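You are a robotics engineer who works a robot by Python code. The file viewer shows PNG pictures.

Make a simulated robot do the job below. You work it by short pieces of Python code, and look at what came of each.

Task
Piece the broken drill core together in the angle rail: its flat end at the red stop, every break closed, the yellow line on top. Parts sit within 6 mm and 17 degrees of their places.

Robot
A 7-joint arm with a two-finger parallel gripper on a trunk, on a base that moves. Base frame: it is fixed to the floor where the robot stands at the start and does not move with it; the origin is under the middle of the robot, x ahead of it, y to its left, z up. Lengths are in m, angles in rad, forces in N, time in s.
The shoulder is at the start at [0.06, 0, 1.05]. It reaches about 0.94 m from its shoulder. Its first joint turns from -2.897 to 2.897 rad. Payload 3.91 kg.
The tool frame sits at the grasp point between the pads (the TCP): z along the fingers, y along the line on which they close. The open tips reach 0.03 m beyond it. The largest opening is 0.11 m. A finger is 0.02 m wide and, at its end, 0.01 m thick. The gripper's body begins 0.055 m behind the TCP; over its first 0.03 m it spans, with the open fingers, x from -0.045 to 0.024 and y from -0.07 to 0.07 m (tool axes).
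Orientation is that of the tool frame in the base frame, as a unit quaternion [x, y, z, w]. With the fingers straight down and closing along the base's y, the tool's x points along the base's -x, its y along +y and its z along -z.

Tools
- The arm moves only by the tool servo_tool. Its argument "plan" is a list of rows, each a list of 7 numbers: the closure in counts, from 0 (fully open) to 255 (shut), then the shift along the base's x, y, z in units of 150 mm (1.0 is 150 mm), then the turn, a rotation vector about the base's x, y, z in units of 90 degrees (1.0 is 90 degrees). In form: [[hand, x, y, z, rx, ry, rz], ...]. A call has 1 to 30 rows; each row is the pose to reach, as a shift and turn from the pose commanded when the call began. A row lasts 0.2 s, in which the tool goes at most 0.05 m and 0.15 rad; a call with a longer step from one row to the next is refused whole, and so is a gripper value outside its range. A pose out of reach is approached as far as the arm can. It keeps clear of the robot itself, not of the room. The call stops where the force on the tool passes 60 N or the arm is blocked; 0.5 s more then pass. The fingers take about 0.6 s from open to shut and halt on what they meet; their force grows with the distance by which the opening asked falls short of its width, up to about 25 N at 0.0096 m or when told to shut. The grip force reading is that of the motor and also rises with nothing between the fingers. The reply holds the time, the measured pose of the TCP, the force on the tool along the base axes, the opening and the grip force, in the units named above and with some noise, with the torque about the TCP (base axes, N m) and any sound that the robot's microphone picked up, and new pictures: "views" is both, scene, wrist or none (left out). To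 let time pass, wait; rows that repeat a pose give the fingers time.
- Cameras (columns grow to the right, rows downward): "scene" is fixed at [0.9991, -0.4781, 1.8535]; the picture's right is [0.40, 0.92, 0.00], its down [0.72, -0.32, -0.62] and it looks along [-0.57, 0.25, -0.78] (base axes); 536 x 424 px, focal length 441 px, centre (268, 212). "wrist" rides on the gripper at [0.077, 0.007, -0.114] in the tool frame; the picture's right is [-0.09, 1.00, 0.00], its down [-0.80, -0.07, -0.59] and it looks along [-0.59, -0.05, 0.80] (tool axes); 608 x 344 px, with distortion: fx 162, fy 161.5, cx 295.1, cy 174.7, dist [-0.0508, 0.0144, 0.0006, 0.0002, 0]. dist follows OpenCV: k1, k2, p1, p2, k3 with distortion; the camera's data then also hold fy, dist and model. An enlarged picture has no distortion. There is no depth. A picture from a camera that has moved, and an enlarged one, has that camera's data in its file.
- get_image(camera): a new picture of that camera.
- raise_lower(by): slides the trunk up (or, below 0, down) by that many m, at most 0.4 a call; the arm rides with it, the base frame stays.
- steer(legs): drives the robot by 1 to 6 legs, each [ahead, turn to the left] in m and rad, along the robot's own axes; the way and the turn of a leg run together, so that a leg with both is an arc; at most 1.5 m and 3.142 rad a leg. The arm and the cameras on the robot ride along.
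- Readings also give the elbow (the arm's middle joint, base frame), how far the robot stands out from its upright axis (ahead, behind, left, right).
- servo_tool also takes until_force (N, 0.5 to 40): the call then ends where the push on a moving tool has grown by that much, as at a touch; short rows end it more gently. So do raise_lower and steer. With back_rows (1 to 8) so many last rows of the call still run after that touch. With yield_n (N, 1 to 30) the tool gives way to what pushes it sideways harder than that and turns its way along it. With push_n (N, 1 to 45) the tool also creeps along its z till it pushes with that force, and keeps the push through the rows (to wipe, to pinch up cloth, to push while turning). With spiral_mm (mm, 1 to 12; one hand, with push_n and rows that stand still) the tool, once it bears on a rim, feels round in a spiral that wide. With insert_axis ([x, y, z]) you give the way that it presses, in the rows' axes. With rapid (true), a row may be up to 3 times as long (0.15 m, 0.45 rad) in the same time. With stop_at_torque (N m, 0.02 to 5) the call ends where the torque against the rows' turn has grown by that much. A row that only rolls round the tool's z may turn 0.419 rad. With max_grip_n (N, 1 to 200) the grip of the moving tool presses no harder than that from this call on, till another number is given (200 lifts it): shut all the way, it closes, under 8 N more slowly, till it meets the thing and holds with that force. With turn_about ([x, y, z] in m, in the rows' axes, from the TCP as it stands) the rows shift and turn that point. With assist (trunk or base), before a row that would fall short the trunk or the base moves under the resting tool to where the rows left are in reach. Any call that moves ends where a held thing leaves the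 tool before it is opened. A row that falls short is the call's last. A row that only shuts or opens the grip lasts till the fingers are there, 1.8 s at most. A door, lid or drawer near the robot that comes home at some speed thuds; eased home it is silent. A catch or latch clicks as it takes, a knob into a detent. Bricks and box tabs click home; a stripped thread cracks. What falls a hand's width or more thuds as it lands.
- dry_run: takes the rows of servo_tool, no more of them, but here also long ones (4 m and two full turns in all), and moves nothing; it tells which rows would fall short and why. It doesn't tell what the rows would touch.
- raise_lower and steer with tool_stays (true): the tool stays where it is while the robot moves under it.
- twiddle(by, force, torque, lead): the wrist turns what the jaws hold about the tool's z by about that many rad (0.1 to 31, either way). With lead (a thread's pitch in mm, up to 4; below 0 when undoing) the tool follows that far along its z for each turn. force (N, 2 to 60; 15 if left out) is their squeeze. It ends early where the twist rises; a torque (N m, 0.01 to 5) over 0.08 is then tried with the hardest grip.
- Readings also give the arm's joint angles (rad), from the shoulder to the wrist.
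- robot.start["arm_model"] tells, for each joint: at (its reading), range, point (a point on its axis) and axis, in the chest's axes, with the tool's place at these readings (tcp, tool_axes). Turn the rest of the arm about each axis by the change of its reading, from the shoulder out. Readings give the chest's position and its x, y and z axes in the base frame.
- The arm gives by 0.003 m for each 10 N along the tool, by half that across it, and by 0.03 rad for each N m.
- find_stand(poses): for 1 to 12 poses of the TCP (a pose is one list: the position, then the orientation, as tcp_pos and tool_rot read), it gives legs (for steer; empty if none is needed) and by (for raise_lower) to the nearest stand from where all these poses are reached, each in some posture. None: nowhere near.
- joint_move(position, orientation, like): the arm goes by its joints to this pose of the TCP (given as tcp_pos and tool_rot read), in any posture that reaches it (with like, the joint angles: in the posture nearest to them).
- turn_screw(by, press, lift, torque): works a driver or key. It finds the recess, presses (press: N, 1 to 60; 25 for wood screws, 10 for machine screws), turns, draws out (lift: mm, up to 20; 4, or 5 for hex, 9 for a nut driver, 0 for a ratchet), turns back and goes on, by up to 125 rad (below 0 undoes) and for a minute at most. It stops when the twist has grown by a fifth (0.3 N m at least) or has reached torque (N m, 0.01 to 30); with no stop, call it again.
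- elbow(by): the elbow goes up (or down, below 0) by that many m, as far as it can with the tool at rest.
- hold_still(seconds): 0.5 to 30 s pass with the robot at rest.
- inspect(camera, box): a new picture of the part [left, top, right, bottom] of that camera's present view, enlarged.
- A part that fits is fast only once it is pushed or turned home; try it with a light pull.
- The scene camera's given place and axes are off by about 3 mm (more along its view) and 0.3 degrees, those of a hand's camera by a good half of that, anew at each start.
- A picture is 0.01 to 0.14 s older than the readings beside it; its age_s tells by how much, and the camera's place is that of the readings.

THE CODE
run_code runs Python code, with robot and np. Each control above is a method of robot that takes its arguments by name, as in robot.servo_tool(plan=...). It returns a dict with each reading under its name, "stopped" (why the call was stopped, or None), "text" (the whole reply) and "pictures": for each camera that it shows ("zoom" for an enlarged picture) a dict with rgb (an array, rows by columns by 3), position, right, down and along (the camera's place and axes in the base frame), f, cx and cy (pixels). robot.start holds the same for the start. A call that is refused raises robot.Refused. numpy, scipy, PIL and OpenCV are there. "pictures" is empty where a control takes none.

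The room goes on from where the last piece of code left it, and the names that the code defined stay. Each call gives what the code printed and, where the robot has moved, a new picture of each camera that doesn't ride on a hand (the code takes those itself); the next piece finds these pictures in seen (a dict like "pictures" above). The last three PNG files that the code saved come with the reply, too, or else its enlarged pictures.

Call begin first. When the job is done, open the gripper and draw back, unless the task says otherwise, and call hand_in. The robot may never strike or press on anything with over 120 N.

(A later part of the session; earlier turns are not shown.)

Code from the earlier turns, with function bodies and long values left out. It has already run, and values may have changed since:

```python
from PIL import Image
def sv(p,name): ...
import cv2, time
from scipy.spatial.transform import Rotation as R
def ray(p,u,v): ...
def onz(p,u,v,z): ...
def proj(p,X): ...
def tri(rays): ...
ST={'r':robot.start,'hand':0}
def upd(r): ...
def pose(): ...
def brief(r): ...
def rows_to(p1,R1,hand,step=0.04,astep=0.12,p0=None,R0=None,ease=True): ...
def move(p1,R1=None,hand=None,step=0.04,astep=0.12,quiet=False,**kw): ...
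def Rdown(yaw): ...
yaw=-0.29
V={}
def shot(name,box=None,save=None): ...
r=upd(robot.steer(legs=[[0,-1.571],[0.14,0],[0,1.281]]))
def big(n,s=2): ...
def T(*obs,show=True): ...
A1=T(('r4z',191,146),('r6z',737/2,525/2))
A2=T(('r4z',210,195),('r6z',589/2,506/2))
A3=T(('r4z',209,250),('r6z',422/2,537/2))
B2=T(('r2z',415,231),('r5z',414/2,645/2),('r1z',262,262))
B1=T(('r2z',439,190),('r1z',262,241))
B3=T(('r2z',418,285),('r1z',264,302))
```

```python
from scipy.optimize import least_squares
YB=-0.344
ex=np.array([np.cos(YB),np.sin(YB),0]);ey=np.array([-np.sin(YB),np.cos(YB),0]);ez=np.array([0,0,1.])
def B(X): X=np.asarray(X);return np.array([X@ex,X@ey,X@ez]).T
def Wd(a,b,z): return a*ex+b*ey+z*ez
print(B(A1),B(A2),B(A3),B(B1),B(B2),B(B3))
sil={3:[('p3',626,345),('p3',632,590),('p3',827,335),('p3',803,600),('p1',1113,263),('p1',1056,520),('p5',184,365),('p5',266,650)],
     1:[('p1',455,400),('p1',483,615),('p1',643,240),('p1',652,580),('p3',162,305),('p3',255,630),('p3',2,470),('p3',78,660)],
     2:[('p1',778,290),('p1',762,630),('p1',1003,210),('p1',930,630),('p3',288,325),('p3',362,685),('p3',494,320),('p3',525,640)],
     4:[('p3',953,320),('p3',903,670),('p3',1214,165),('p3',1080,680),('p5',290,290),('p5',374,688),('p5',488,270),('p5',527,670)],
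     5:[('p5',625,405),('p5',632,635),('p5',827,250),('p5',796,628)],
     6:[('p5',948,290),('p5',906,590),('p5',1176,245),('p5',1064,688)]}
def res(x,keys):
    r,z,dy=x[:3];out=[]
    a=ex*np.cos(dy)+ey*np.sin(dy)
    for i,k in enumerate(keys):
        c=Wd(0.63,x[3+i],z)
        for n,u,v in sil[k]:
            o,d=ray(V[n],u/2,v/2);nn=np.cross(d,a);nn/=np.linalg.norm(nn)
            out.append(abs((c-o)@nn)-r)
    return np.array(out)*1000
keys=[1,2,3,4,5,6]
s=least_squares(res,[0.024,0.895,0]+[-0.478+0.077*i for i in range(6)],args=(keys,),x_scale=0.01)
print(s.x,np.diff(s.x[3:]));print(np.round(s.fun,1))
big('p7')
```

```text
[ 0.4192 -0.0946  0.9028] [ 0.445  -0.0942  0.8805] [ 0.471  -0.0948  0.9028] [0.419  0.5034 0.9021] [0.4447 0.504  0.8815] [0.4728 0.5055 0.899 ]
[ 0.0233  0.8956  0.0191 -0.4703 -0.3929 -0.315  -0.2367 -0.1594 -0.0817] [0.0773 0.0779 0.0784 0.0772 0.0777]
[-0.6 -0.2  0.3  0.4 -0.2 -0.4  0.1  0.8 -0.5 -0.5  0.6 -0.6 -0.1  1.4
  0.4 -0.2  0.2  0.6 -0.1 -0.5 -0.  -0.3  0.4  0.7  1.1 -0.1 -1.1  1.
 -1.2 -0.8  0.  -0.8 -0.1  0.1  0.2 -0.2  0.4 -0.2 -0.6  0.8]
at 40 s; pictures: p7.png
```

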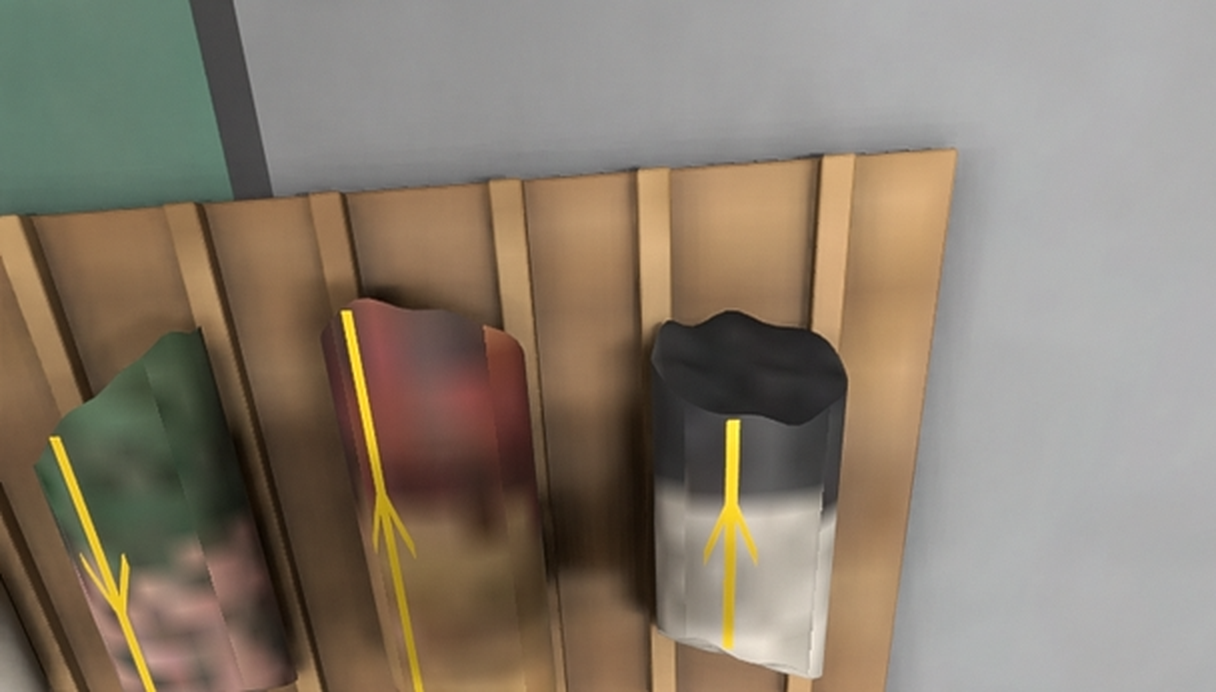

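```python
RC=0.0235;ZC=0.8955;YT=YB+0.019
tx=np.array([np.cos(YT),np.sin(YT),0]);ty=np.array([-np.sin(YT),np.cos(YT),0])
lat={k:s.x[3+i] for i,k in enumerate(keys)};lat[7]=lat[6]+0.0777
C={k:Wd(0.63,lat[k],ZC) for k in lat}
def oncyl(p,u,v,c,a,r=RC):
    o,d=ray(p,u,v);o2=o-c;op=o2-a*(o2@a);dp=d-a*(d@a)
    A=dp@dp;b=op@dp;cc=op@op-r*r;disc=max(b*b-A*cc,0);t=(-b-np.sqrt(disc))/A
    return o2+t*d
lines={1:[('p1',542,349),('p1',560,583),('p3',37,421),('p3',118,638)],
 2:[('p3',450,292),('p3',498,688),('p1',994,207),('p1',927,635)],
 3:[('p3',681,350),('p3',680,670),('p1',1127,613),('p5',108,688)],
 4:[('p3',1030,242),('p3',947,688),('p5',296,285)],
 5:[('p5',702,353),('p5',699,634),('p7',56,438)],
 6:[('p5',1051,220),('p5',968,650),('p7',347,311)],
 7:[('p7',733,420),('p7',728,647)]}
for k in lines:
    print(k,[(round(float(X@tx),4),round(float(np.degrees(np.arctan2(X@ty,X[2]))),1)) for X in [oncyl(V[n],u/2,v/2,C[k],tx) for n,u,v in lines[k]]])
print('side extents (along axis) at silhouettes')
ends={1:[('p1',455,400),('p1',483,618),('p1',643,235),('p1',652,582)],2:[('p1',778,290),('p1',763,640),('p3',494,315),('p3',525,645)],3:[('p3',626,342),('p3',634,610),('p3',828,330),('p5',268,680)],
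4:[('p3',953,320),('p5',488,268),('p5',527,670)],5:[('p5',625,400),('p5',632,640),('p5',827,246),('p5',796,630)],6:[('p5',948,285),('p5',906,595),('p7',524,350)],7:[('p7',652,355),('p7',657,627),('p7',847,380),('p7',822,676)]}
for k in ends:
    print(k,[(round(float(X@tx),4),round(float(np.degrees(np.arctan2(X@ty,X[2]))),1)) for X in [oncyl(V[n],u/2,v/2,C[k],tx) for n,u,v in ends[k]]])
print('ribs',[B(onz(V['p3'],u/2,v/2,0.878)) for u,v in [(611,125),(644,124),(804,113),(836,111)]])
B(T(('p3',153/2,154/2),('p1',645/2,74/2))),B(T(('p3',302/2,145/2),('p1',803/2,63/2)))
```

```text
1 [(-0.0176, 1.4), (0.031, 0.5), (-0.0181, -1.4), (0.0309, -2.7)]
2 [(-0.0385, 45.9), (0.0501, 44.2), (-0.0381, 50.4), (0.0508, 51.8)]
3 [(-0.0275, -30.3), (0.0446, -30.7), (0.0443, -28.9), (0.0444, -30.6)]
4 [(-0.0443, -47.1), (0.0532, -46.0), (-0.0435, -45.4)]
5 [(-0.0286, -15.4), (0.0336, -15.1), (-0.0294, -10.9)]
6 [(-0.0497, -30.7), (0.0407, -30.0), (-0.0504, -27.3)]
7 [(-0.0266, -14.4), (0.0256, -14.6)]
side extents (along axis) at silhouettes
1 [(-0.0079, -67.1), (0.0436, -72.8), (-0.0363, 87.9), (0.0383, 87.8)]
2 [(-0.0262, -85.5), (0.0535, -81.2), (-0.0333, 96.3), (0.0436, 83.9)]
3 [(-0.0282, -88.6), (0.0344, -88.4), (-0.0288, 72.5), (0.0523, 92.9)]
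4 [(-0.0299, -107.8), (-0.0445, 90.0), (0.0494, 79.3)]
5 [(-0.0184, -81.3), (0.0416, -86.1), (-0.0462, 74.9), (0.0387, 69.4)]
6 [(-0.0389, -107.4), (0.0323, -94.5), (-0.0397, 94.9)]
7 [(-0.0388, -78.5), (0.0268, -89.5), (-0.031, 77.3), (0.0421, 77.2)]
ribs [array([ 0.5623, -0.3415,  0.878 ]), array([ 0.5624, -0.3341,  0.878 ]), array([ 0.5615, -0.2983,  0.878 ]), array([ 0.5614, -0.2912,  0.878 ])]
[ 0.3811 -0.6102  0.8781] [0.2 0.2]
[ 0.3922 -0.5776  0.8785] [0.2 0.2]
at 40 s; pictures: none, as the robot has not moved
```

```python
bolts=[Wd(0.4095,-0.035,0.869),Wd(0.4805,-0.035,0.869)]
print(B(np.array([0.374,-0.1709,0.8689])),B(np.array([0.5355,0.2797,0.8691])))
def findbolt(X,name):
    p=robot.get_image(camera='wrist')['pictures']['wrist'];u,v=proj(p,X)[0]
    r=robot.inspect(camera='wrist',box=[int(u-50),int(max(v-28,0)),int(u+51),int(max(v-28,0)+57)]);p=r['pictures']['zoom'];V[name]=p
    return p
CAL=[]
move([0.45,-0.35,1.06],Rdown(YB),quiet=True)
for i,(a,b,z,dy) in enumerate([(0.47,-0.035,1.0,0),(0.48,0.05,1.06,0),(0.445,0.02,1.0,np.pi/2),(0.47,-0.04,1.05,np.pi/2),(0.445,-0.09,1.0,-np.pi/2),(0.42,-0.03,1.05,-np.pi/2),(0.42,-0.06,1.0,-np.pi*0.8)]):
    r=move(Wd(a,b,z),Rdown(YB+dy),quiet=True);r=upd(robot.hold_still(seconds=0.5));brief(r)
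    p=findbolt(Wd(0.445,-0.035,0.869),f'c{i}');CAL.append((p,r))
def mont(names,fn,cols=2,s=1):
    ims=[V[n]['rgb'] if isinstance(n,str) else n for n in names];h=max(i.shape[0] for i in ims);w=max(i.shape[1] for i in ims)
    rows=(len(ims)+cols-1)//cols;M=np.zeros((h*rows,w*cols,3),np.uint8)
    for i,im in enumerate(ims): M[(i//cols)*h:(i//cols)*h+im.shape[0],(i%cols)*w:(i%cols)*w+im.shape[1]]=im
    im=Image.fromarray(M)
    if s!=1: im=im.resize((int(im.width*s),int(im.height*s)),Image.LANCZOS)
    im.save(fn)
mont([f'c{i}' for i in range(7)],'m.png')
```

```text
[ 0.4097 -0.0348  0.8689] [0.4098 0.4439 0.8691]
t 43.7 stop None pos [0.4296, -0.1899, 0.9987] rot [0.172, 0.985, 0.003, -0.001] F [-0.1, -0.3, 0.3] T [-0.01, 0.01, 0.02] open 0.11 ff 0.0 q [0.227, 0.157, 0.4, 2.194, -0.08, 0.805, 0.33]
t 45.2 stop None pos [0.4682, -0.1174, 1.0606] rot [0.171, 0.985, -0.004, -0.002] F [0.0, -0.2, -0.3] T [-0.03, 0.03, 0.01] open 0.11 ff 0.0 q [0.145, 0.173, 0.534, 1.981, -0.11, 1.018, 0.546]
t 48.9 stop None pos [0.4258, -0.1309, 1.0013] rot [-0.576, 0.818, 0.001, 0.0] F [-0.7, -0.9, -0.6] T [0.0, -0.01, 0.01] open 0.11 ff 0.2 q [0.328, 0.171, 0.688, 2.201, -0.148, 0.815, -1.012]
t 50.4 stop None pos [0.4316, -0.194, 1.0494] rot [-0.576, 0.818, 0.001, 0.0] F [0.8, -0.6, -0.2] T [-0.02, 0.0, -0.02] open 0.11 ff 0.1 q [0.464, 0.089, 0.628, 2.114, -0.063, 0.958, -1.267]
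t 56.6 stop None pos [0.3893, -0.2353, 1.0043] rot [0.878, 0.479, 0.001, 0.001] F [-0.4, 0.2, 0.0] T [0.02, -0.02, -0.03] open 0.11 ff 0.1 q [0.977, 1.623, 2.103, 2.288, -1.246, 1.998, -3.011]
t 58.0 stop None pos [0.3838, -0.1687, 1.0507] rot [0.818, 0.575, -0.002, 0.001] F [0.3, 1.0, 0.0] T [0.0, 0.0, 0.01] open 0.11 ff 0.0 q [0.784, 1.527, 2.185, 2.258, -1.11, 2.005, -3.012]
t 60.6 stop None pos [0.3761, -0.1976, 1.001] rot [0.99, 0.144, 0.001, -0.003] F [-1.2, 0.0, 0.1] T [-0.01, 0.02, 0.02] open 0.11 ff 0.2 q [1.061, 1.293, 1.936, 2.347, -1.117, 1.623, -2.32]
at 61 s; pictures: scene, m.png
```

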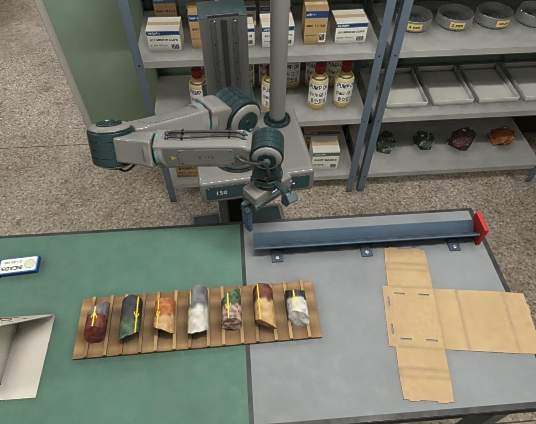

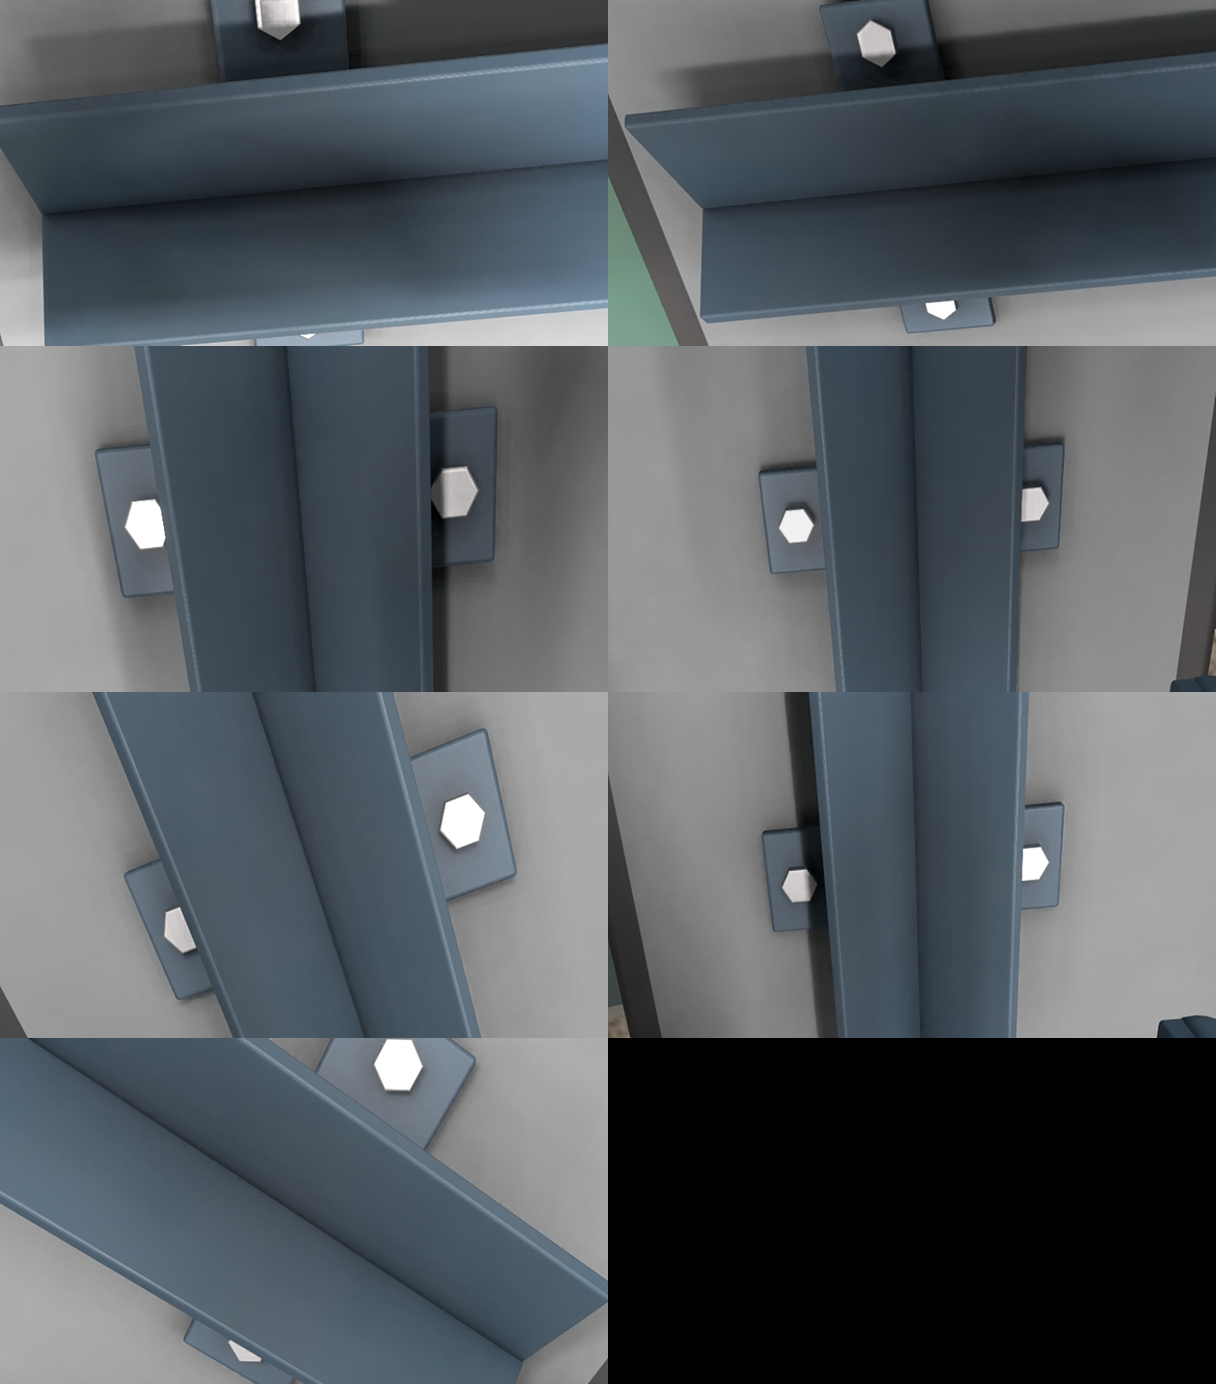

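```python
print(ST['r']['elbow'])
move(Wd(0.47,-0.05,1.10),Rdown(YB-np.pi*0.8))
move(Wd(0.47,-0.05,1.10),Rdown(YB-np.pi*1.3))
r=upd(robot.elbow(by=0.35));brief(r);print(r['elbow'])
```

```text
[0.1902, -0.497, 1.1729]
t 61.6 stop None pos [0.4252, -0.206, 1.1021] rot [0.99, 0.141, -0.002, 0.001] F [1.0, -0.3, -0.1] T [0.0, 0.02, 0.0] open 0.11 ff 0.1 q [1.004, 1.131, 2.019, 2.04, -0.972, 1.731, -2.477]
t 64.7 stop None pos [0.4271, -0.2041, 1.0971] rot [0.8, -0.601, -0.001, 0.004] F [-0.3, 0.2, 1.0] T [-0.02, 0.03, 0.0] open 0.11 ff 0.0 q [1.166, 0.759, 1.827, 2.044, -0.744, 1.4, -1.182]
t 66.5 stop None pos [0.4274, -0.2039, 1.0976] rot [0.801, -0.599, -0.001, 0.003] F [-0.4, 0.0, -1.0] T [0.01, -0.04, 0.02] open 0.11 ff 0.1 q [1.288, 0.117, 1.475, 2.042, -0.136, 1.094, -1.845]
[0.0999, -0.2032, 1.4313]
at 66 s; pictures: scene
```

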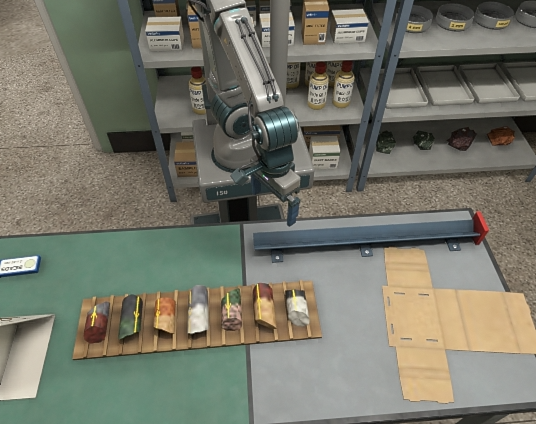

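```python
move(Wd(0.50,-0.05,1.13),Rdown(YB+0.8))
move(Wd(0.50,-0.05,1.13),Rdown(YB))
r=upd(robot.joint_move(position=Wd(0.50,-0.05,1.13).tolist(),orientation=Rdown(YB).as_quat().tolist(),like=[0,0.1,0,1.9,0,1.2,0.2]));brief(r);print(r['elbow'])
# calibration
W_=608;H_=346
obs={'near':[(1,876,44),(2,455,492),(3,1031,504),(5,799,886),(4,183,930)],
     'far':[(2,147,524),(3,796,526),(4,462,821),(5,1031,864),(6,398,1066)],
     'vtx':[(0,45,213),(1,703,208),(6,523,1361)],
     'nearplateA':[(2,496,408),(3,1063,441),(5,774,932),(4,178,999),(1,821,5)],
     'nearplateB':[(2,494,561),(3,1058,547),(5,763,832),(4,125,875),(6,184,1340)],
     'farplateA':[(2,97,450),(3,760,470),(5,1058,907),(4,516,875),(6,475,1061),(1,908,332)],
     'farplateB':[(2,123,597),(3,772,573),(5,1063,803),(4,486,730),(1,995,326)]}
def corr(p,x):
    q=dict(p);M=np.stack([p['right'],p['down'],p['along']],1)
    q['position']=np.array(p['position'])+M@x[:3];M2=M@R.from_rotvec(x[3:6]).as_matrix()
    q['right'],q['down'],q['along']=M2.T;return q
def cres(x,show=False):
    out=[]
    for k,o in obs.items():
        rs=[ray(corr(CAL[i][0],x),u-W_*(i%2),v-H_*(i//2)) for i,u,v in o]
        X,e=tri(rs)
        if show: print(k,B(X),np.round(np.array(e)*1000,1))
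        for oo,d in rs: out+=list(np.cross(X-oo,d)/0.0005)
    return np.r_[out,x[:3]/0.0018,x[3:]/0.003]
cres(np.zeros(6),True)
sc=least_squares(cres,np.zeros(6),x_scale=0.001);XC=sc.x;print(XC);cres(XC,True);
```

```text
t 69.4 stop None pos [0.453, -0.2176, 1.1295] rot [-0.223, 0.975, -0.002, -0.002] F [-0.2, 0.6, -0.2] T [0.0, 0.0, -0.01] open 0.11 ff 0.1 q [0.953, 0.12, 1.119, 1.899, -0.12, 1.194, -0.482]
t 71.2 stop None pos [0.4549, -0.216, 1.1292] rot [0.167, 0.986, 0.001, 0.0] F [-0.7, -0.3, 0.1] T [-0.01, 0.01, 0.04] open 0.11 ff 0.1 q [0.845, 0.099, 0.993, 1.899, -0.089, 1.189, 0.279]
t 73.6 stop None pos [0.4532, -0.2153, 1.1301] rot [0.171, 0.985, 0.001, 0.0] F [0.4, 0.9, 1.0] T [-0.06, 0.02, -0.02] open 0.11 ff 0.0 q [0.052, 0.058, 0.145, 1.897, -0.007, 1.187, 0.201]
[0.1191, -0.1685, 1.4326]
near [ 0.4106 -0.0372  0.8697] [0.5 0.8 1.3 0.7 1.2]
far [ 0.4809 -0.0371  0.8703] [0.8 1.5 0.9 0.6 0.7]
vtx [ 0.4459 -0.0974  0.8783] [0.5 0.3 0.6]
nearplateA [ 0.4008 -0.0521  0.8634] [0.6 1.2 0.8 1.3 0.8]
nearplateB [ 0.4011 -0.0224  0.8644] [1.  1.6 1.  1.5 0.6]
farplateA [ 0.4905 -0.052   0.8643] [0.9 1.8 1.1 1.1 0.6 0.8]
farplateB [ 0.4904 -0.022   0.8649] [0.7 1.7 0.7 1.5 0.7]
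[-0.0006  0.0004  0.0002  0.0012 -0.0011 -0.0005]
near [ 0.4107 -0.0373  0.8706] [0.2 0.5 0.5 0.6 0.5]
far [ 0.4807 -0.0369  0.8704] [0.7 0.6 0.3 0.5 0.3]
vtx [ 0.4456 -0.097   0.8804] [0.3 0.2 0.4]
nearplateA [ 0.4009 -0.0521  0.8641] [0.3 0.3 0.4 0.4 0.3]
nearplateB [ 0.401  -0.0222  0.8645] [0.2 0.7 0.5 1.  0.1]
farplateA [ 0.4902 -0.0519  0.8653] [0.3 0.6 0.2 0.4 0.6 0.1]
farplateB [ 0.4903 -0.0222  0.8658] [0.6 0.8 0.9 0.8 0.3]
at 74 s; pictures: scene
```

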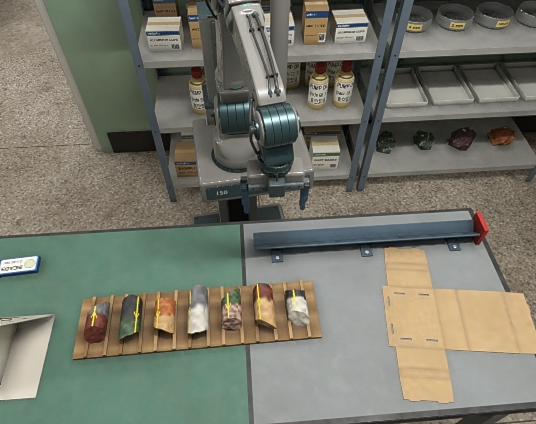

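```python
P=[];Q=[];F=[]
for i in range(8):
    r=upd(robot.hold_still(seconds=0.5));P.append(r['tcp_pos']);Q.append(r['tool_rot']);F.append(r['wrist_force'])
print(np.mean(P,0),np.std(P,0),np.mean(Q,0),np.std(Q,0),np.mean(F,0),np.std(F,0))
print(Wd(0.50,-0.05,1.13),Rdown(YB).as_quat())
print(r['text'])
for h in (120,145,255):
    r=upd(robot.servo_tool(plan=[[h,0,0,0,0,0,0]]*2));print(h,r['opening'],r['finger_force'])
    shot(f'f{h}',[215,110,375,200])
ST['hand']=255
mont(['f120','f145','f255'],'m.png')
```

```text
[ 0.4534 -0.2152  1.1299] [0. 0. 0.] [0.171 0.985 0.001 0.   ] [0. 0. 0. 0.] [ 0.2    -0.075  -0.0875] [0.4153 0.5214 0.3407]
[ 0.4538 -0.2157  1.13  ] [0.1712 0.9852 0.     0.    ]
t: 77.7
tcp_pos: [0.4534, -0.2153, 1.1299]
tool_rot: [0.171, 0.985, 0.001, 0.0]
wrist_force: [0.7, -0.3, 0.1]
mean force: [-0.33, -0.07, -0.18]
wrist_torque: [0.02, 0.01, -0.01]
opening: 0.11
finger_force: 0.1
joint angles: [0.052, 0.058, 0.147, 1.897, -0.007, 1.187, 0.201]
elbow: [0.1191, -0.1685, 1.4326]
trunk travel left (down, up): [-0.499, 0.111]
robot x, y, heading: [0.0032, -0.1438, -0.238]
stands out: [0.503, 0.254, 0.258, 0.258]
chest position: [0.003, -0.1421, 1.0546]
chest axes: [[0.9717, -0.2361, 0.0], [0.2361, 0.9717, -0.0001], [0.0, 0.0001, 1.0]]
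120 0.0582 0.0
145 0.047 0.0
255 0.0 19.5
at 80 s; pictures: scene, f145.png, f255.png, m.png
```

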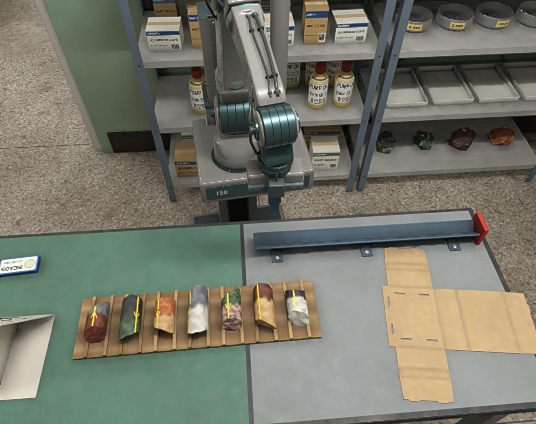

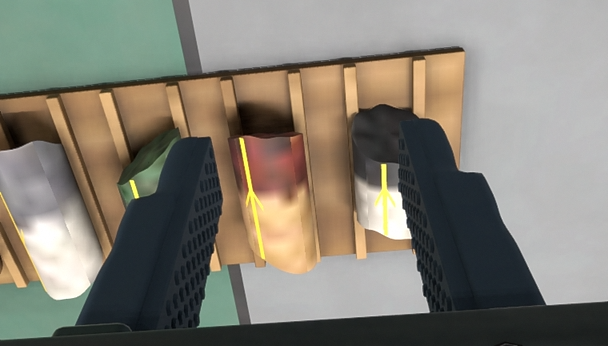

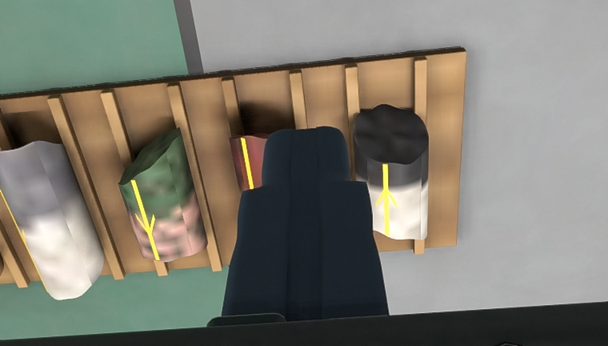

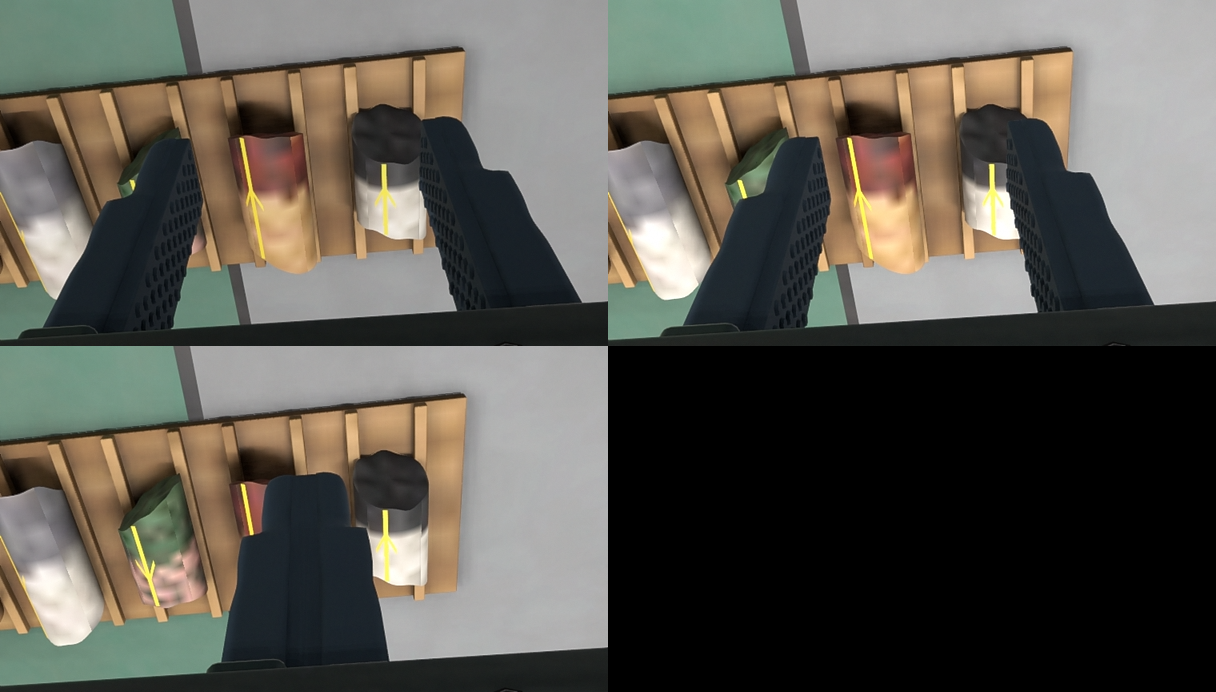

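```python
def totool(p,r=None):
    r=r or ST['r'];P=np.array(r['tcp_pos']);M=R.from_quat(r['tool_rot']).as_matrix();q=dict(p)
    q['position']=M.T@(np.array(p['position'])-P)
    for k in('right','down','along'): q[k]=M.T@np.array(p[k])
    return q
q=totool(corr(V['f255'],XC))
for uv in [(305,127),(278,128),(332,127),(262,170),(348,165),(241,191),(368,183),(223,312),(387,312)]:
    o,d=ray(q,*uv);print(uv,o+d*(0.01-o[0])/d[0])
def go(p1,R1=None,hand=None,tol=0.0004,n=3,quiet=False,**kw):
    if R1 is None: R1=pose()[1]
    r=move(p1,R1,hand,quiet=True,**kw)
    for i in range(n):
        if r['stopped']: break
        p,Rr=pose()
        if np.linalg.norm(p-p1)<tol and (R1*Rr.inv()).magnitude()<0.005: break
        if np.linalg.norm(p-p1)>0.006: print('big residual',p1-p);break
        r=move(p1,R1,hand,quiet=True)
    if not quiet: info(r,p1,R1)
    return r
def info(r,p1=None,R1=None):
    p=np.array(r['tcp_pos']);s=f"t {r['t']} stop {r['stopped']} B {B(p)} F(B) {np.round(B(np.array(r.get('mean force',r['wrist_force']))),1)} T {r['wrist_torque']} open {r['opening']} ff {r['finger_force']} q {np.round(r['joint angles'],2)}"
    if p1 is not None: s+=f" err {np.round(B(p-p1)*1000,1)} {np.round(np.degrees(B((R.from_quat(r['tool_rot'])*R1.inv()).as_rotvec())),2)}"
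    print(s)
    for l in r['text'].split('\n'):
        if any(w in l.lower() for w in('sound','heard','short','thud','click','left the','slip')): print('   >>',l)
def creep(dvec,f,step=0.0005,hand=None,**kw):
    hand=ST['hand'] if hand is None else hand
    dvec=np.array(dvec,float);n=int(np.ceil(np.linalg.norm(dvec)/step));assert n<=30
    return upd(robot.servo_tool(plan=[[hand,*[float(x) for x in dvec*k/n/0.15],0,0,0] for k in range(1,n+1)],until_force=f,**kw))
def hold(s=0.6):
    r=upd(robot.hold_still(seconds=s));return r
RA=0.4456
RP=Rdown(YB-np.pi/2)
go(Wd(RA,0.38,1.02),RP,hand=148)
shot('s1');shot('s1z',[190,15,400,134]);big('s1z')
```

```text
(305, 127) [0.01   0.0004 0.028 ]
(278, 128) [ 0.01   -0.0066  0.0287]
(332, 127) [0.01   0.0072 0.0267]
(262, 170) [ 0.01   -0.0095  0.0072]
(348, 165) [0.01   0.0101 0.0064]
(241, 191) [ 0.01   -0.0136 -0.0014]
(368, 183) [ 0.01    0.0138 -0.0022]
(223, 312) [ 0.01   -0.0133 -0.0401]
(387, 312) [ 0.01    0.0134 -0.0427]
t 85.2 stop None B [0.4457 0.3806 1.0191] F(B) [-0.6 -0.   0.5] T [-0.04, 0.02, -0.01] open 0.046 ff 0.2 q [-0.85  0.69  0.05  1.27 -0.03  1.18  2.57] err [ 0.1  0.6 -0.9] [0.04 0.25 0.08]
at 85 s; pictures: scene, s1.png, s1z.png
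```

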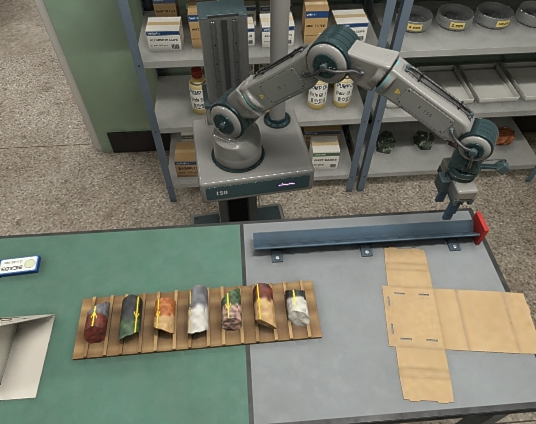

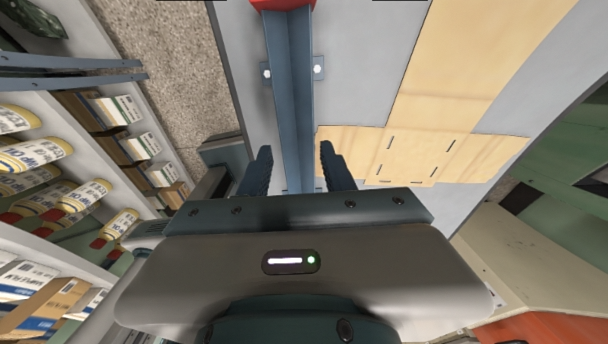

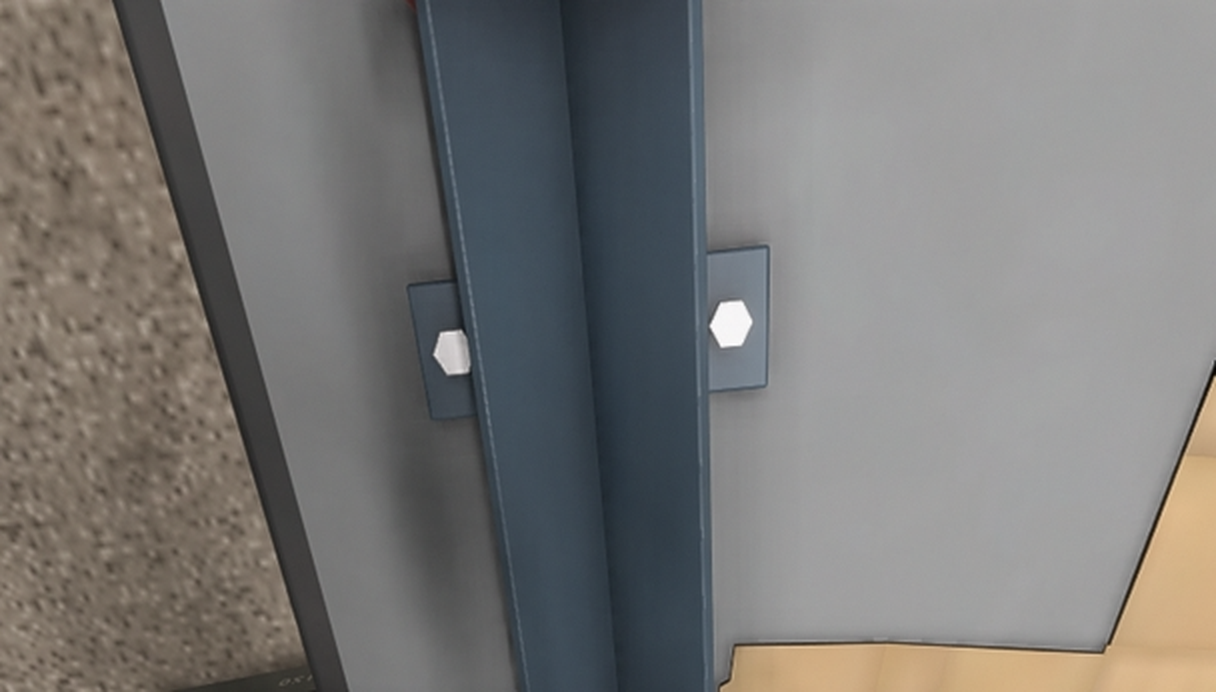

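```python
print(B(onz(corr(V['s1z'],XC),731/2,324/2,0.8705)),B(onz(corr(V['s1z'],XC),453/2,352/2,0.8705)))
go(Wd(RA,0.43,0.943),RP,hand=154)
r=creep([0,0,-0.014],3);info(r);print(r['text'][:200])
info(hold())
shot('s2');shot('s2z',[200,60,400,180]);big('s2z')
p,_=pose();go(p+[0,0,0.02],RP)
```

```text
[0.4809 0.4435 0.8705] [0.411  0.4436 0.8705]
t 87.4 stop None B [0.4458 0.4291 0.9417] F(B) [0.2 0.5 0.5] T [0.02, -0.06, -0.02] open 0.0432 ff 0.1 q [-0.9   0.88  0.04  1.13 -0.03  1.13  2.61] err [ 0.2 -0.9 -1.3] [-0.19  0.13  0.17]
t 92.4 stop stopped in row 23: the force on the tool changed by as much as was asked; the commanded pose now lies on the row's line, as far along as the tool got B [0.4452 0.4289 0.933 ] F(B) [-0.4 -0.   0.8] T [0.02, 0.0, -0.06] open 0.0432 ff 0.0 q [-0.9   0.9   0.04  1.14 -0.03  1.11  2.61]
t: 92.4
tcp_pos: [0.5638, 0.2536, 0.933]
tool_rot: [0.817, 0.577, -0.002, 0.0]
wrist_force: [-0.4, 0.1, 0.8]
wrist_torque: [0.02, 0.0, -0.06]
opening: 0.0432
finger_force: 0.0
joint angles: [-0.902, 0
t 93.0 stop None B [0.4452 0.4289 0.933 ] F(B) [ 0.2 -0.8  0.6] T [-0.02, -0.03, 0.0] open 0.0432 ff 0.0 q [-0.9   0.9   0.04  1.14 -0.03  1.11  2.61]
t 95.6 stop None B [0.4451 0.4281 0.9533] F(B) [-0.3 -0.1  0. ] T [0.04, 0.01, -0.01] open 0.0432 ff 0.1 q [-0.9   0.86  0.03  1.14 -0.03  1.13  2.61] err [-0.1 -0.8  0.3] [ 0.47 -0.33  0.08]
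at 96 s; pictures: scene, s2.png, s2z.png
```

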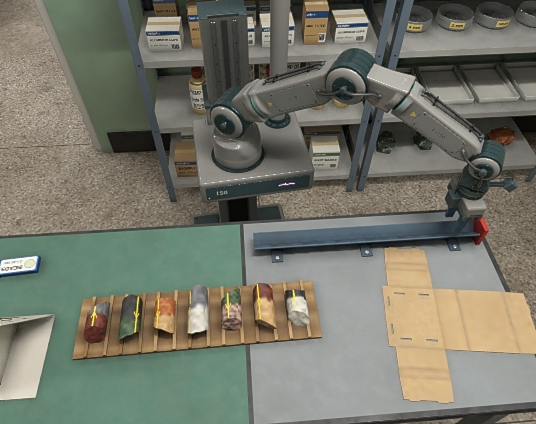

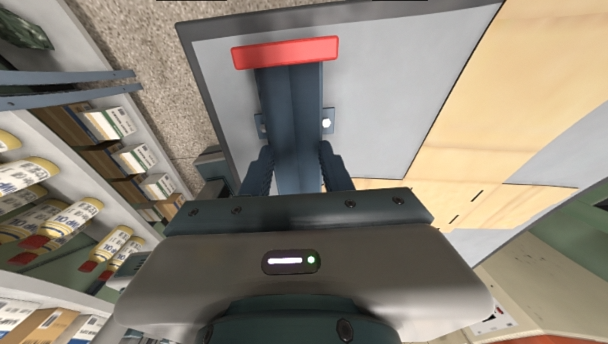

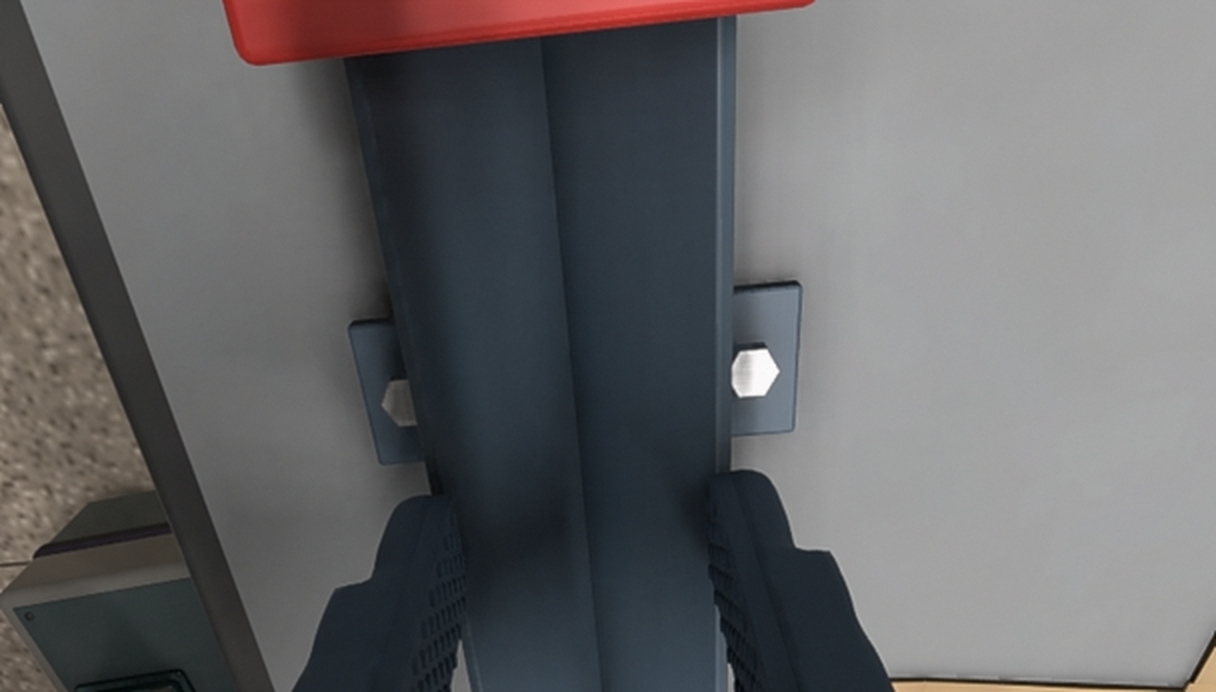

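```python
for n in list(V):
    if n[0]!='c' and not V[n].get('corr'):
        V[n]=corr(V[n],XC);V[n]['corr']=True
def shot(name,box=None):
    p=robot.get_image(camera='wrist')['pictures']['wrist'] if box is None else robot.inspect(camera='wrist',box=box)['pictures']['zoom']
    p=corr(p,XC);p['corr']=True;V[name]=p;return p
s=least_squares(res,[0.024,0.895,0]+[-0.478+0.077*i for i in range(6)],args=(keys,),x_scale=0.01)
print(s.x,np.diff(s.x[3:]))
ZC=s.x[1];YT=YB+s.x[2]
tx=np.array([np.cos(YT),np.sin(YT),0]);ty=np.array([-np.sin(YT),np.cos(YT),0])
lat={k:s.x[3+i] for i,k in enumerate(keys)};lat[7]=lat[6]+0.0777
C={k:Wd(0.63,lat[k],ZC) for k in lat}
mid={1:0.009,2:0.009,3:0.007,4:0.002,5:0.004,6:0.0,7:0.0}
H=0.023
def gpose(c,phi,flip=False,h=H):
    Rr=R.from_rotvec(-np.radians(phi)*tx)*Rdown(YT-(np.pi if flip else 0))
    return c-Rr.apply([0,0,h]),Rr
go(Wd(0.47,0.25,1.04),RP,quiet=True)
move(Wd(0.55,0.0,1.04),Rdown(YT-0.5),quiet=True)
p,Rr=gpose(C[3]+mid[3]*tx,0)
go(p+[0,0,0.085]+0.035*tx,Rr,hand=125)
shot('a',[200,40,400,153]);big('a')
```

```text
[ 0.0233  0.8957  0.0188 -0.4712 -0.3939 -0.316  -0.2376 -0.1603 -0.0827] [0.0773 0.0779 0.0784 0.0773 0.0776]
t 105.0 stop None B [ 0.6715 -0.3152  1.0027] F(B) [-0.   0.9 -0.3] T [-0.02, 0.0, 0.01] open 0.0562 ff 0.0 q [ 0.46  0.66  0.05  1.38 -0.04  1.1  -0.32] err [-0.5 -0.  -1. ] [ 0.04 -0.23 -0.12]
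at 105 s; pictures: scene, a.png
```

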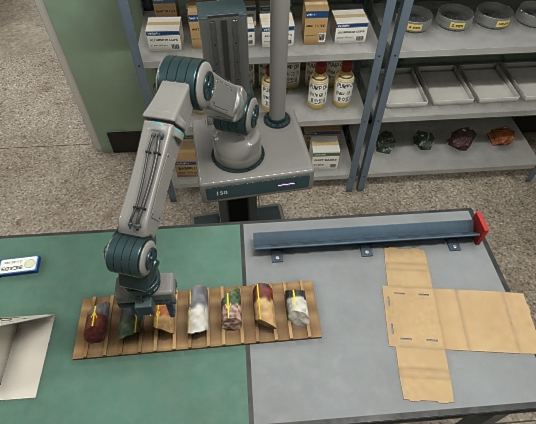

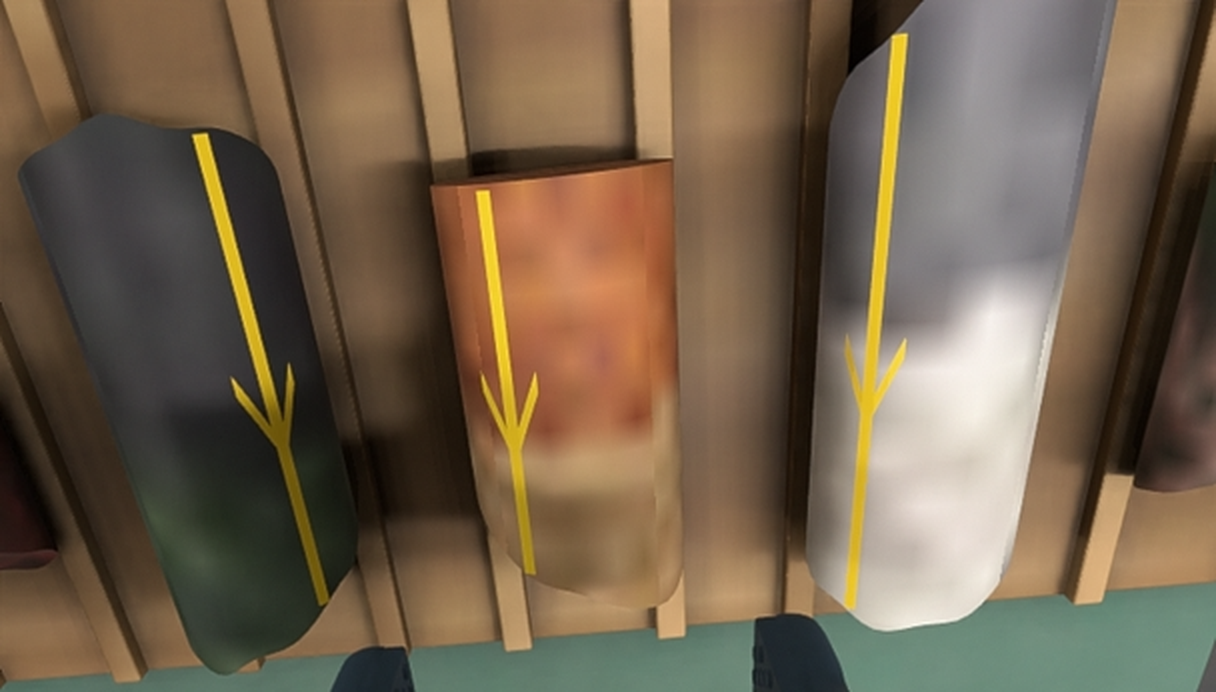

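```python
def yellow(p,c,a,r=RC,smin=-0.06,smax=0.06,up=ez):
    # unroll the cylinder and find the yellow line: returns roll (deg, + toward up x a ... ) and axial extent
    side=np.cross(up,a);ss=np.arange(smin,smax,0.00025);ph=np.radians(np.arange(-75,75,0.25))
    X=c+ss[:,None,None]*a+r*(np.cos(ph)[None,:,None]*up+np.sin(ph)[None,:,None]*side)
    uv=proj(p,X.reshape(-1,3)).reshape(len(ss),len(ph),2).astype(np.float32)
    im=cv2.remap(p['rgb'],uv[...,0],uv[...,1],cv2.INTER_LINEAR)
    hsv=cv2.cvtColor(im,cv2.COLOR_RGB2HSV).astype(int)
    m=(hsv[...,0]>=22)&(hsv[...,0]<=33)&(hsv[...,1]>165)&(hsv[...,2]>130)
    prof=m.sum(0).astype(float)
    if prof.max()<10: return None
    k=np.argmax(np.convolve(prof,np.ones(21),'same'));lo,hi=max(k-32,0),k+33
    rows=np.where(m[:,lo:hi].sum(1)>6)[0]
    cen=np.array([np.degrees(ph[lo:hi][m[i,lo:hi]].mean()) for i in rows]);n=len(rows)
    return dict(roll=round(float(np.median(cen)),1),r0=round(float(np.median(cen[:n//4])),1),r1=round(float(np.median(cen[-n//4:])),1),s0=round(float(ss[rows[0]]),4),s1=round(float(ss[rows[-1]]),4))
def over(name,cyls,r=RC,sc=2,fn=None):
    p=V[name];im=cv2.resize(p['rgb'],None,fx=sc,fy=sc,interpolation=cv2.INTER_CUBIC)
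    for c,a,s0,s1 in cyls:
        o=np.array(p['position'])-c;op=o-a*(o@a);D=np.linalg.norm(op);e1=op/D;e2=np.cross(a,e1);th=np.arccos(r/D)
        for sg in(1,-1):
            X=np.array([c+a*t+r*(np.cos(th)*e1+sg*np.sin(th)*e2) for t in np.arange(s0,s1,0.005)])
            for u,v in (proj(p,X)+0.5)*sc-0.5: cv2.circle(im,(int(round(u)),int(round(v))),1,(0,255,255),-1)
    Image.fromarray(im).save((fn or name)+'.png')
for k in(2,3,4): print(k,yellow(V['a'],C[k],tx))
over('a',[(C[k],tx,-0.05,0.06) for k in(2,3,4)])
```

```text
2 {'roll': 43.3, 'r0': 43.4, 'r1': 43.0, 's0': -0.0377, 's1': 0.0075}
3 {'roll': -35.2, 'r0': -35.0, 'r1': -35.6, 's0': -0.0265, 's1': 0.045}
4 {'roll': -52.6, 'r0': -52.4, 'r1': -53.0, 's0': -0.043, 's1': 0.0598}
at 105 s; pictures: a.png
```

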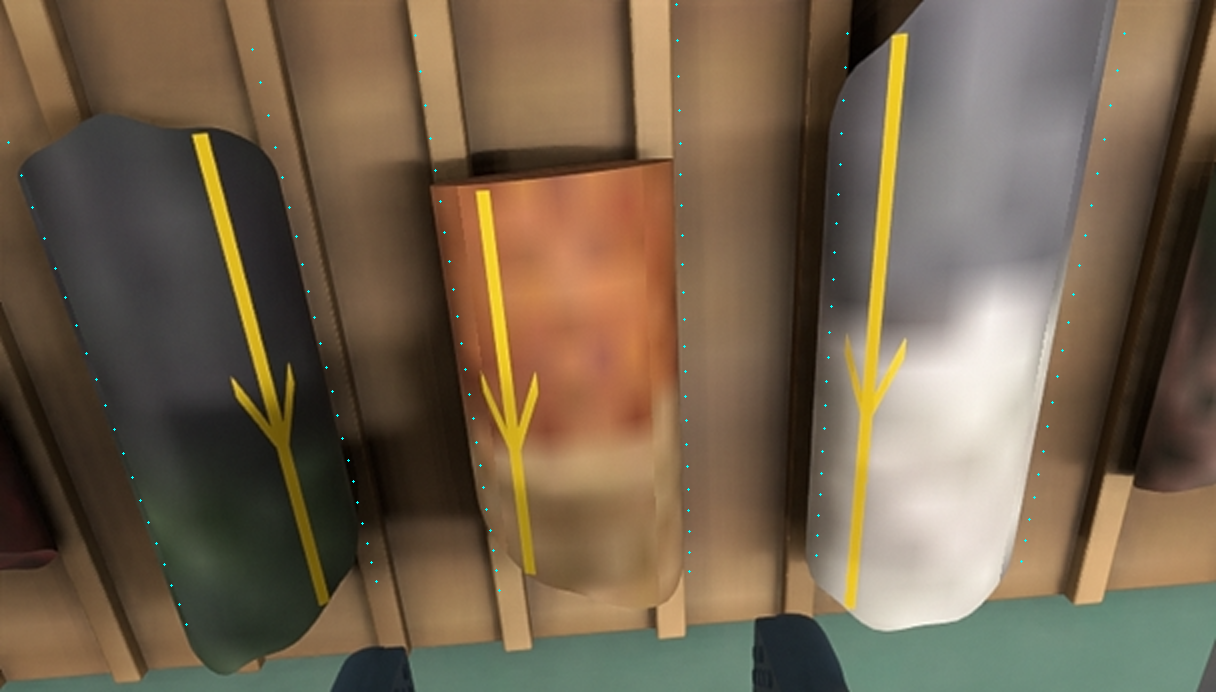

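```python
V['a3']=V['a']
go(p+[0,0,0.085]+0.035*tx+0.13*ty,Rr);hold()
shot('a5',[170,30,420,171]);big('a5')
```

```text
t 107.8 stop None B [ 0.6705 -0.1853  1.0021] F(B) [-0.1  0.1  0.5] T [0.01, 0.04, 0.0] open 0.0562 ff 0.0 q [ 0.26  0.59  0.07  1.5  -0.04  1.05 -0.09] err [ 0.9 -0.1 -1.6] [0.   0.   0.11]
at 108 s; pictures: scene, a5.png
```

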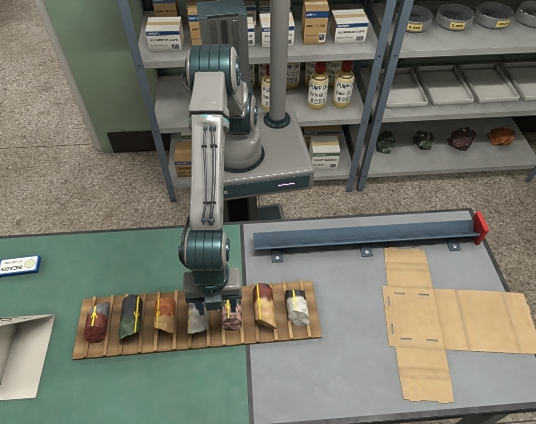

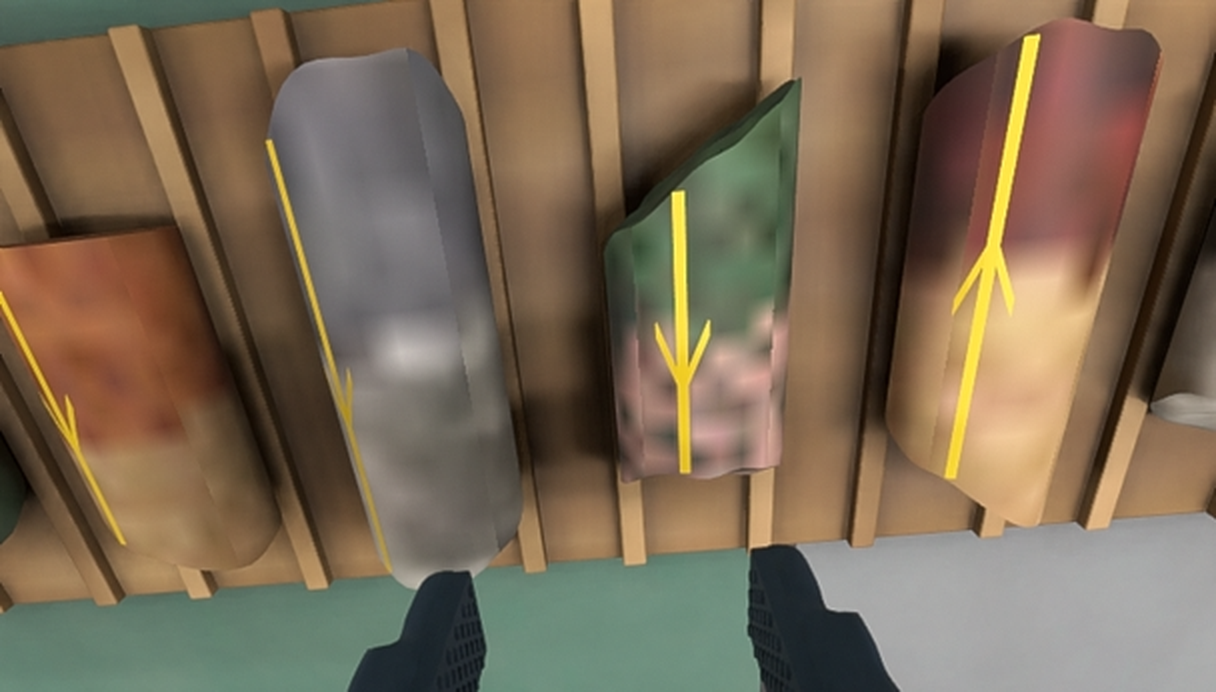

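```python
sil_old=sil
sil={2:[('a3',20,178),('a3',186,630),('a3',274,175),('a3',357,530)],
3:[('a3',431,186),('a3',482,510),('a3',672,160),('a3',682,565),('a5',176,227),('a5',278,510)],
4:[('a3',832,120),('a3',807,545),('a3',1113,5),('a3',1002,570),('a5',267,145),('a5',386,565),('a5',463,120),('a5',521,510)],
5:[('a5',605,250),('a5',621,480),('a5',801,82),('a5',780,462)],
6:[('a5',924,115),('a5',887,415),('a5',1162,55),('a5',1045,515)]}
k2=[2,3,4,5,6]
s2=least_squares(res,[0.024,0.895,0.019]+[lat[k] for k in k2],args=(k2,),x_scale=0.01)
print(s2.x,np.diff(s2.x[3:]));print(np.round(s2.fun,1))
for a,b in [((484,191),None),((530,573),(122,543)),((900,34),(269,141))]:
    if b: print(B(T(('a3',a[0]/2,a[1]/2),('a5',b[0]/2,b[1]/2))))
print(B(T(('a3',1102/2,602/2),('a5',646/2,563/2))),B(T(('a3',686/2,637/2),('a5',329/2,587/2))))
```

```text
[ 0.0237  0.8894  0.0162 -0.3971 -0.3176 -0.238  -0.1586 -0.0786] [0.0796 0.0795 0.0794 0.08  ]
[-0.1 -0.1 -0.1 -0.1  0.3 -0.1  0.4  0.4 -0.4 -0.3 -0.   0.1  0.1 -0.8
 -0.8 -0.8  0.1 -0.9  0.1  0.5  0.5  0.2  0.8  0.2 -0.3  1.3]
[ 0.5255 -0.5376  0.9118] [0.5 0.5]
[ 0.6761 -0.3289  0.9118]
[ 0.4659 -0.4388  0.9071] [0.5 0.5]
[ 0.5866 -0.256   0.9071]
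[ 0.611  -0.4049  0.8721] [0.6 0.6]
[ 0.5739 -0.5137  0.8726] [0.7 0.7]
[ 0.7118 -0.1751  0.8721] [ 0.7135 -0.2901  0.8726]
at 108 s; pictures: none, as the robot has not moved
```

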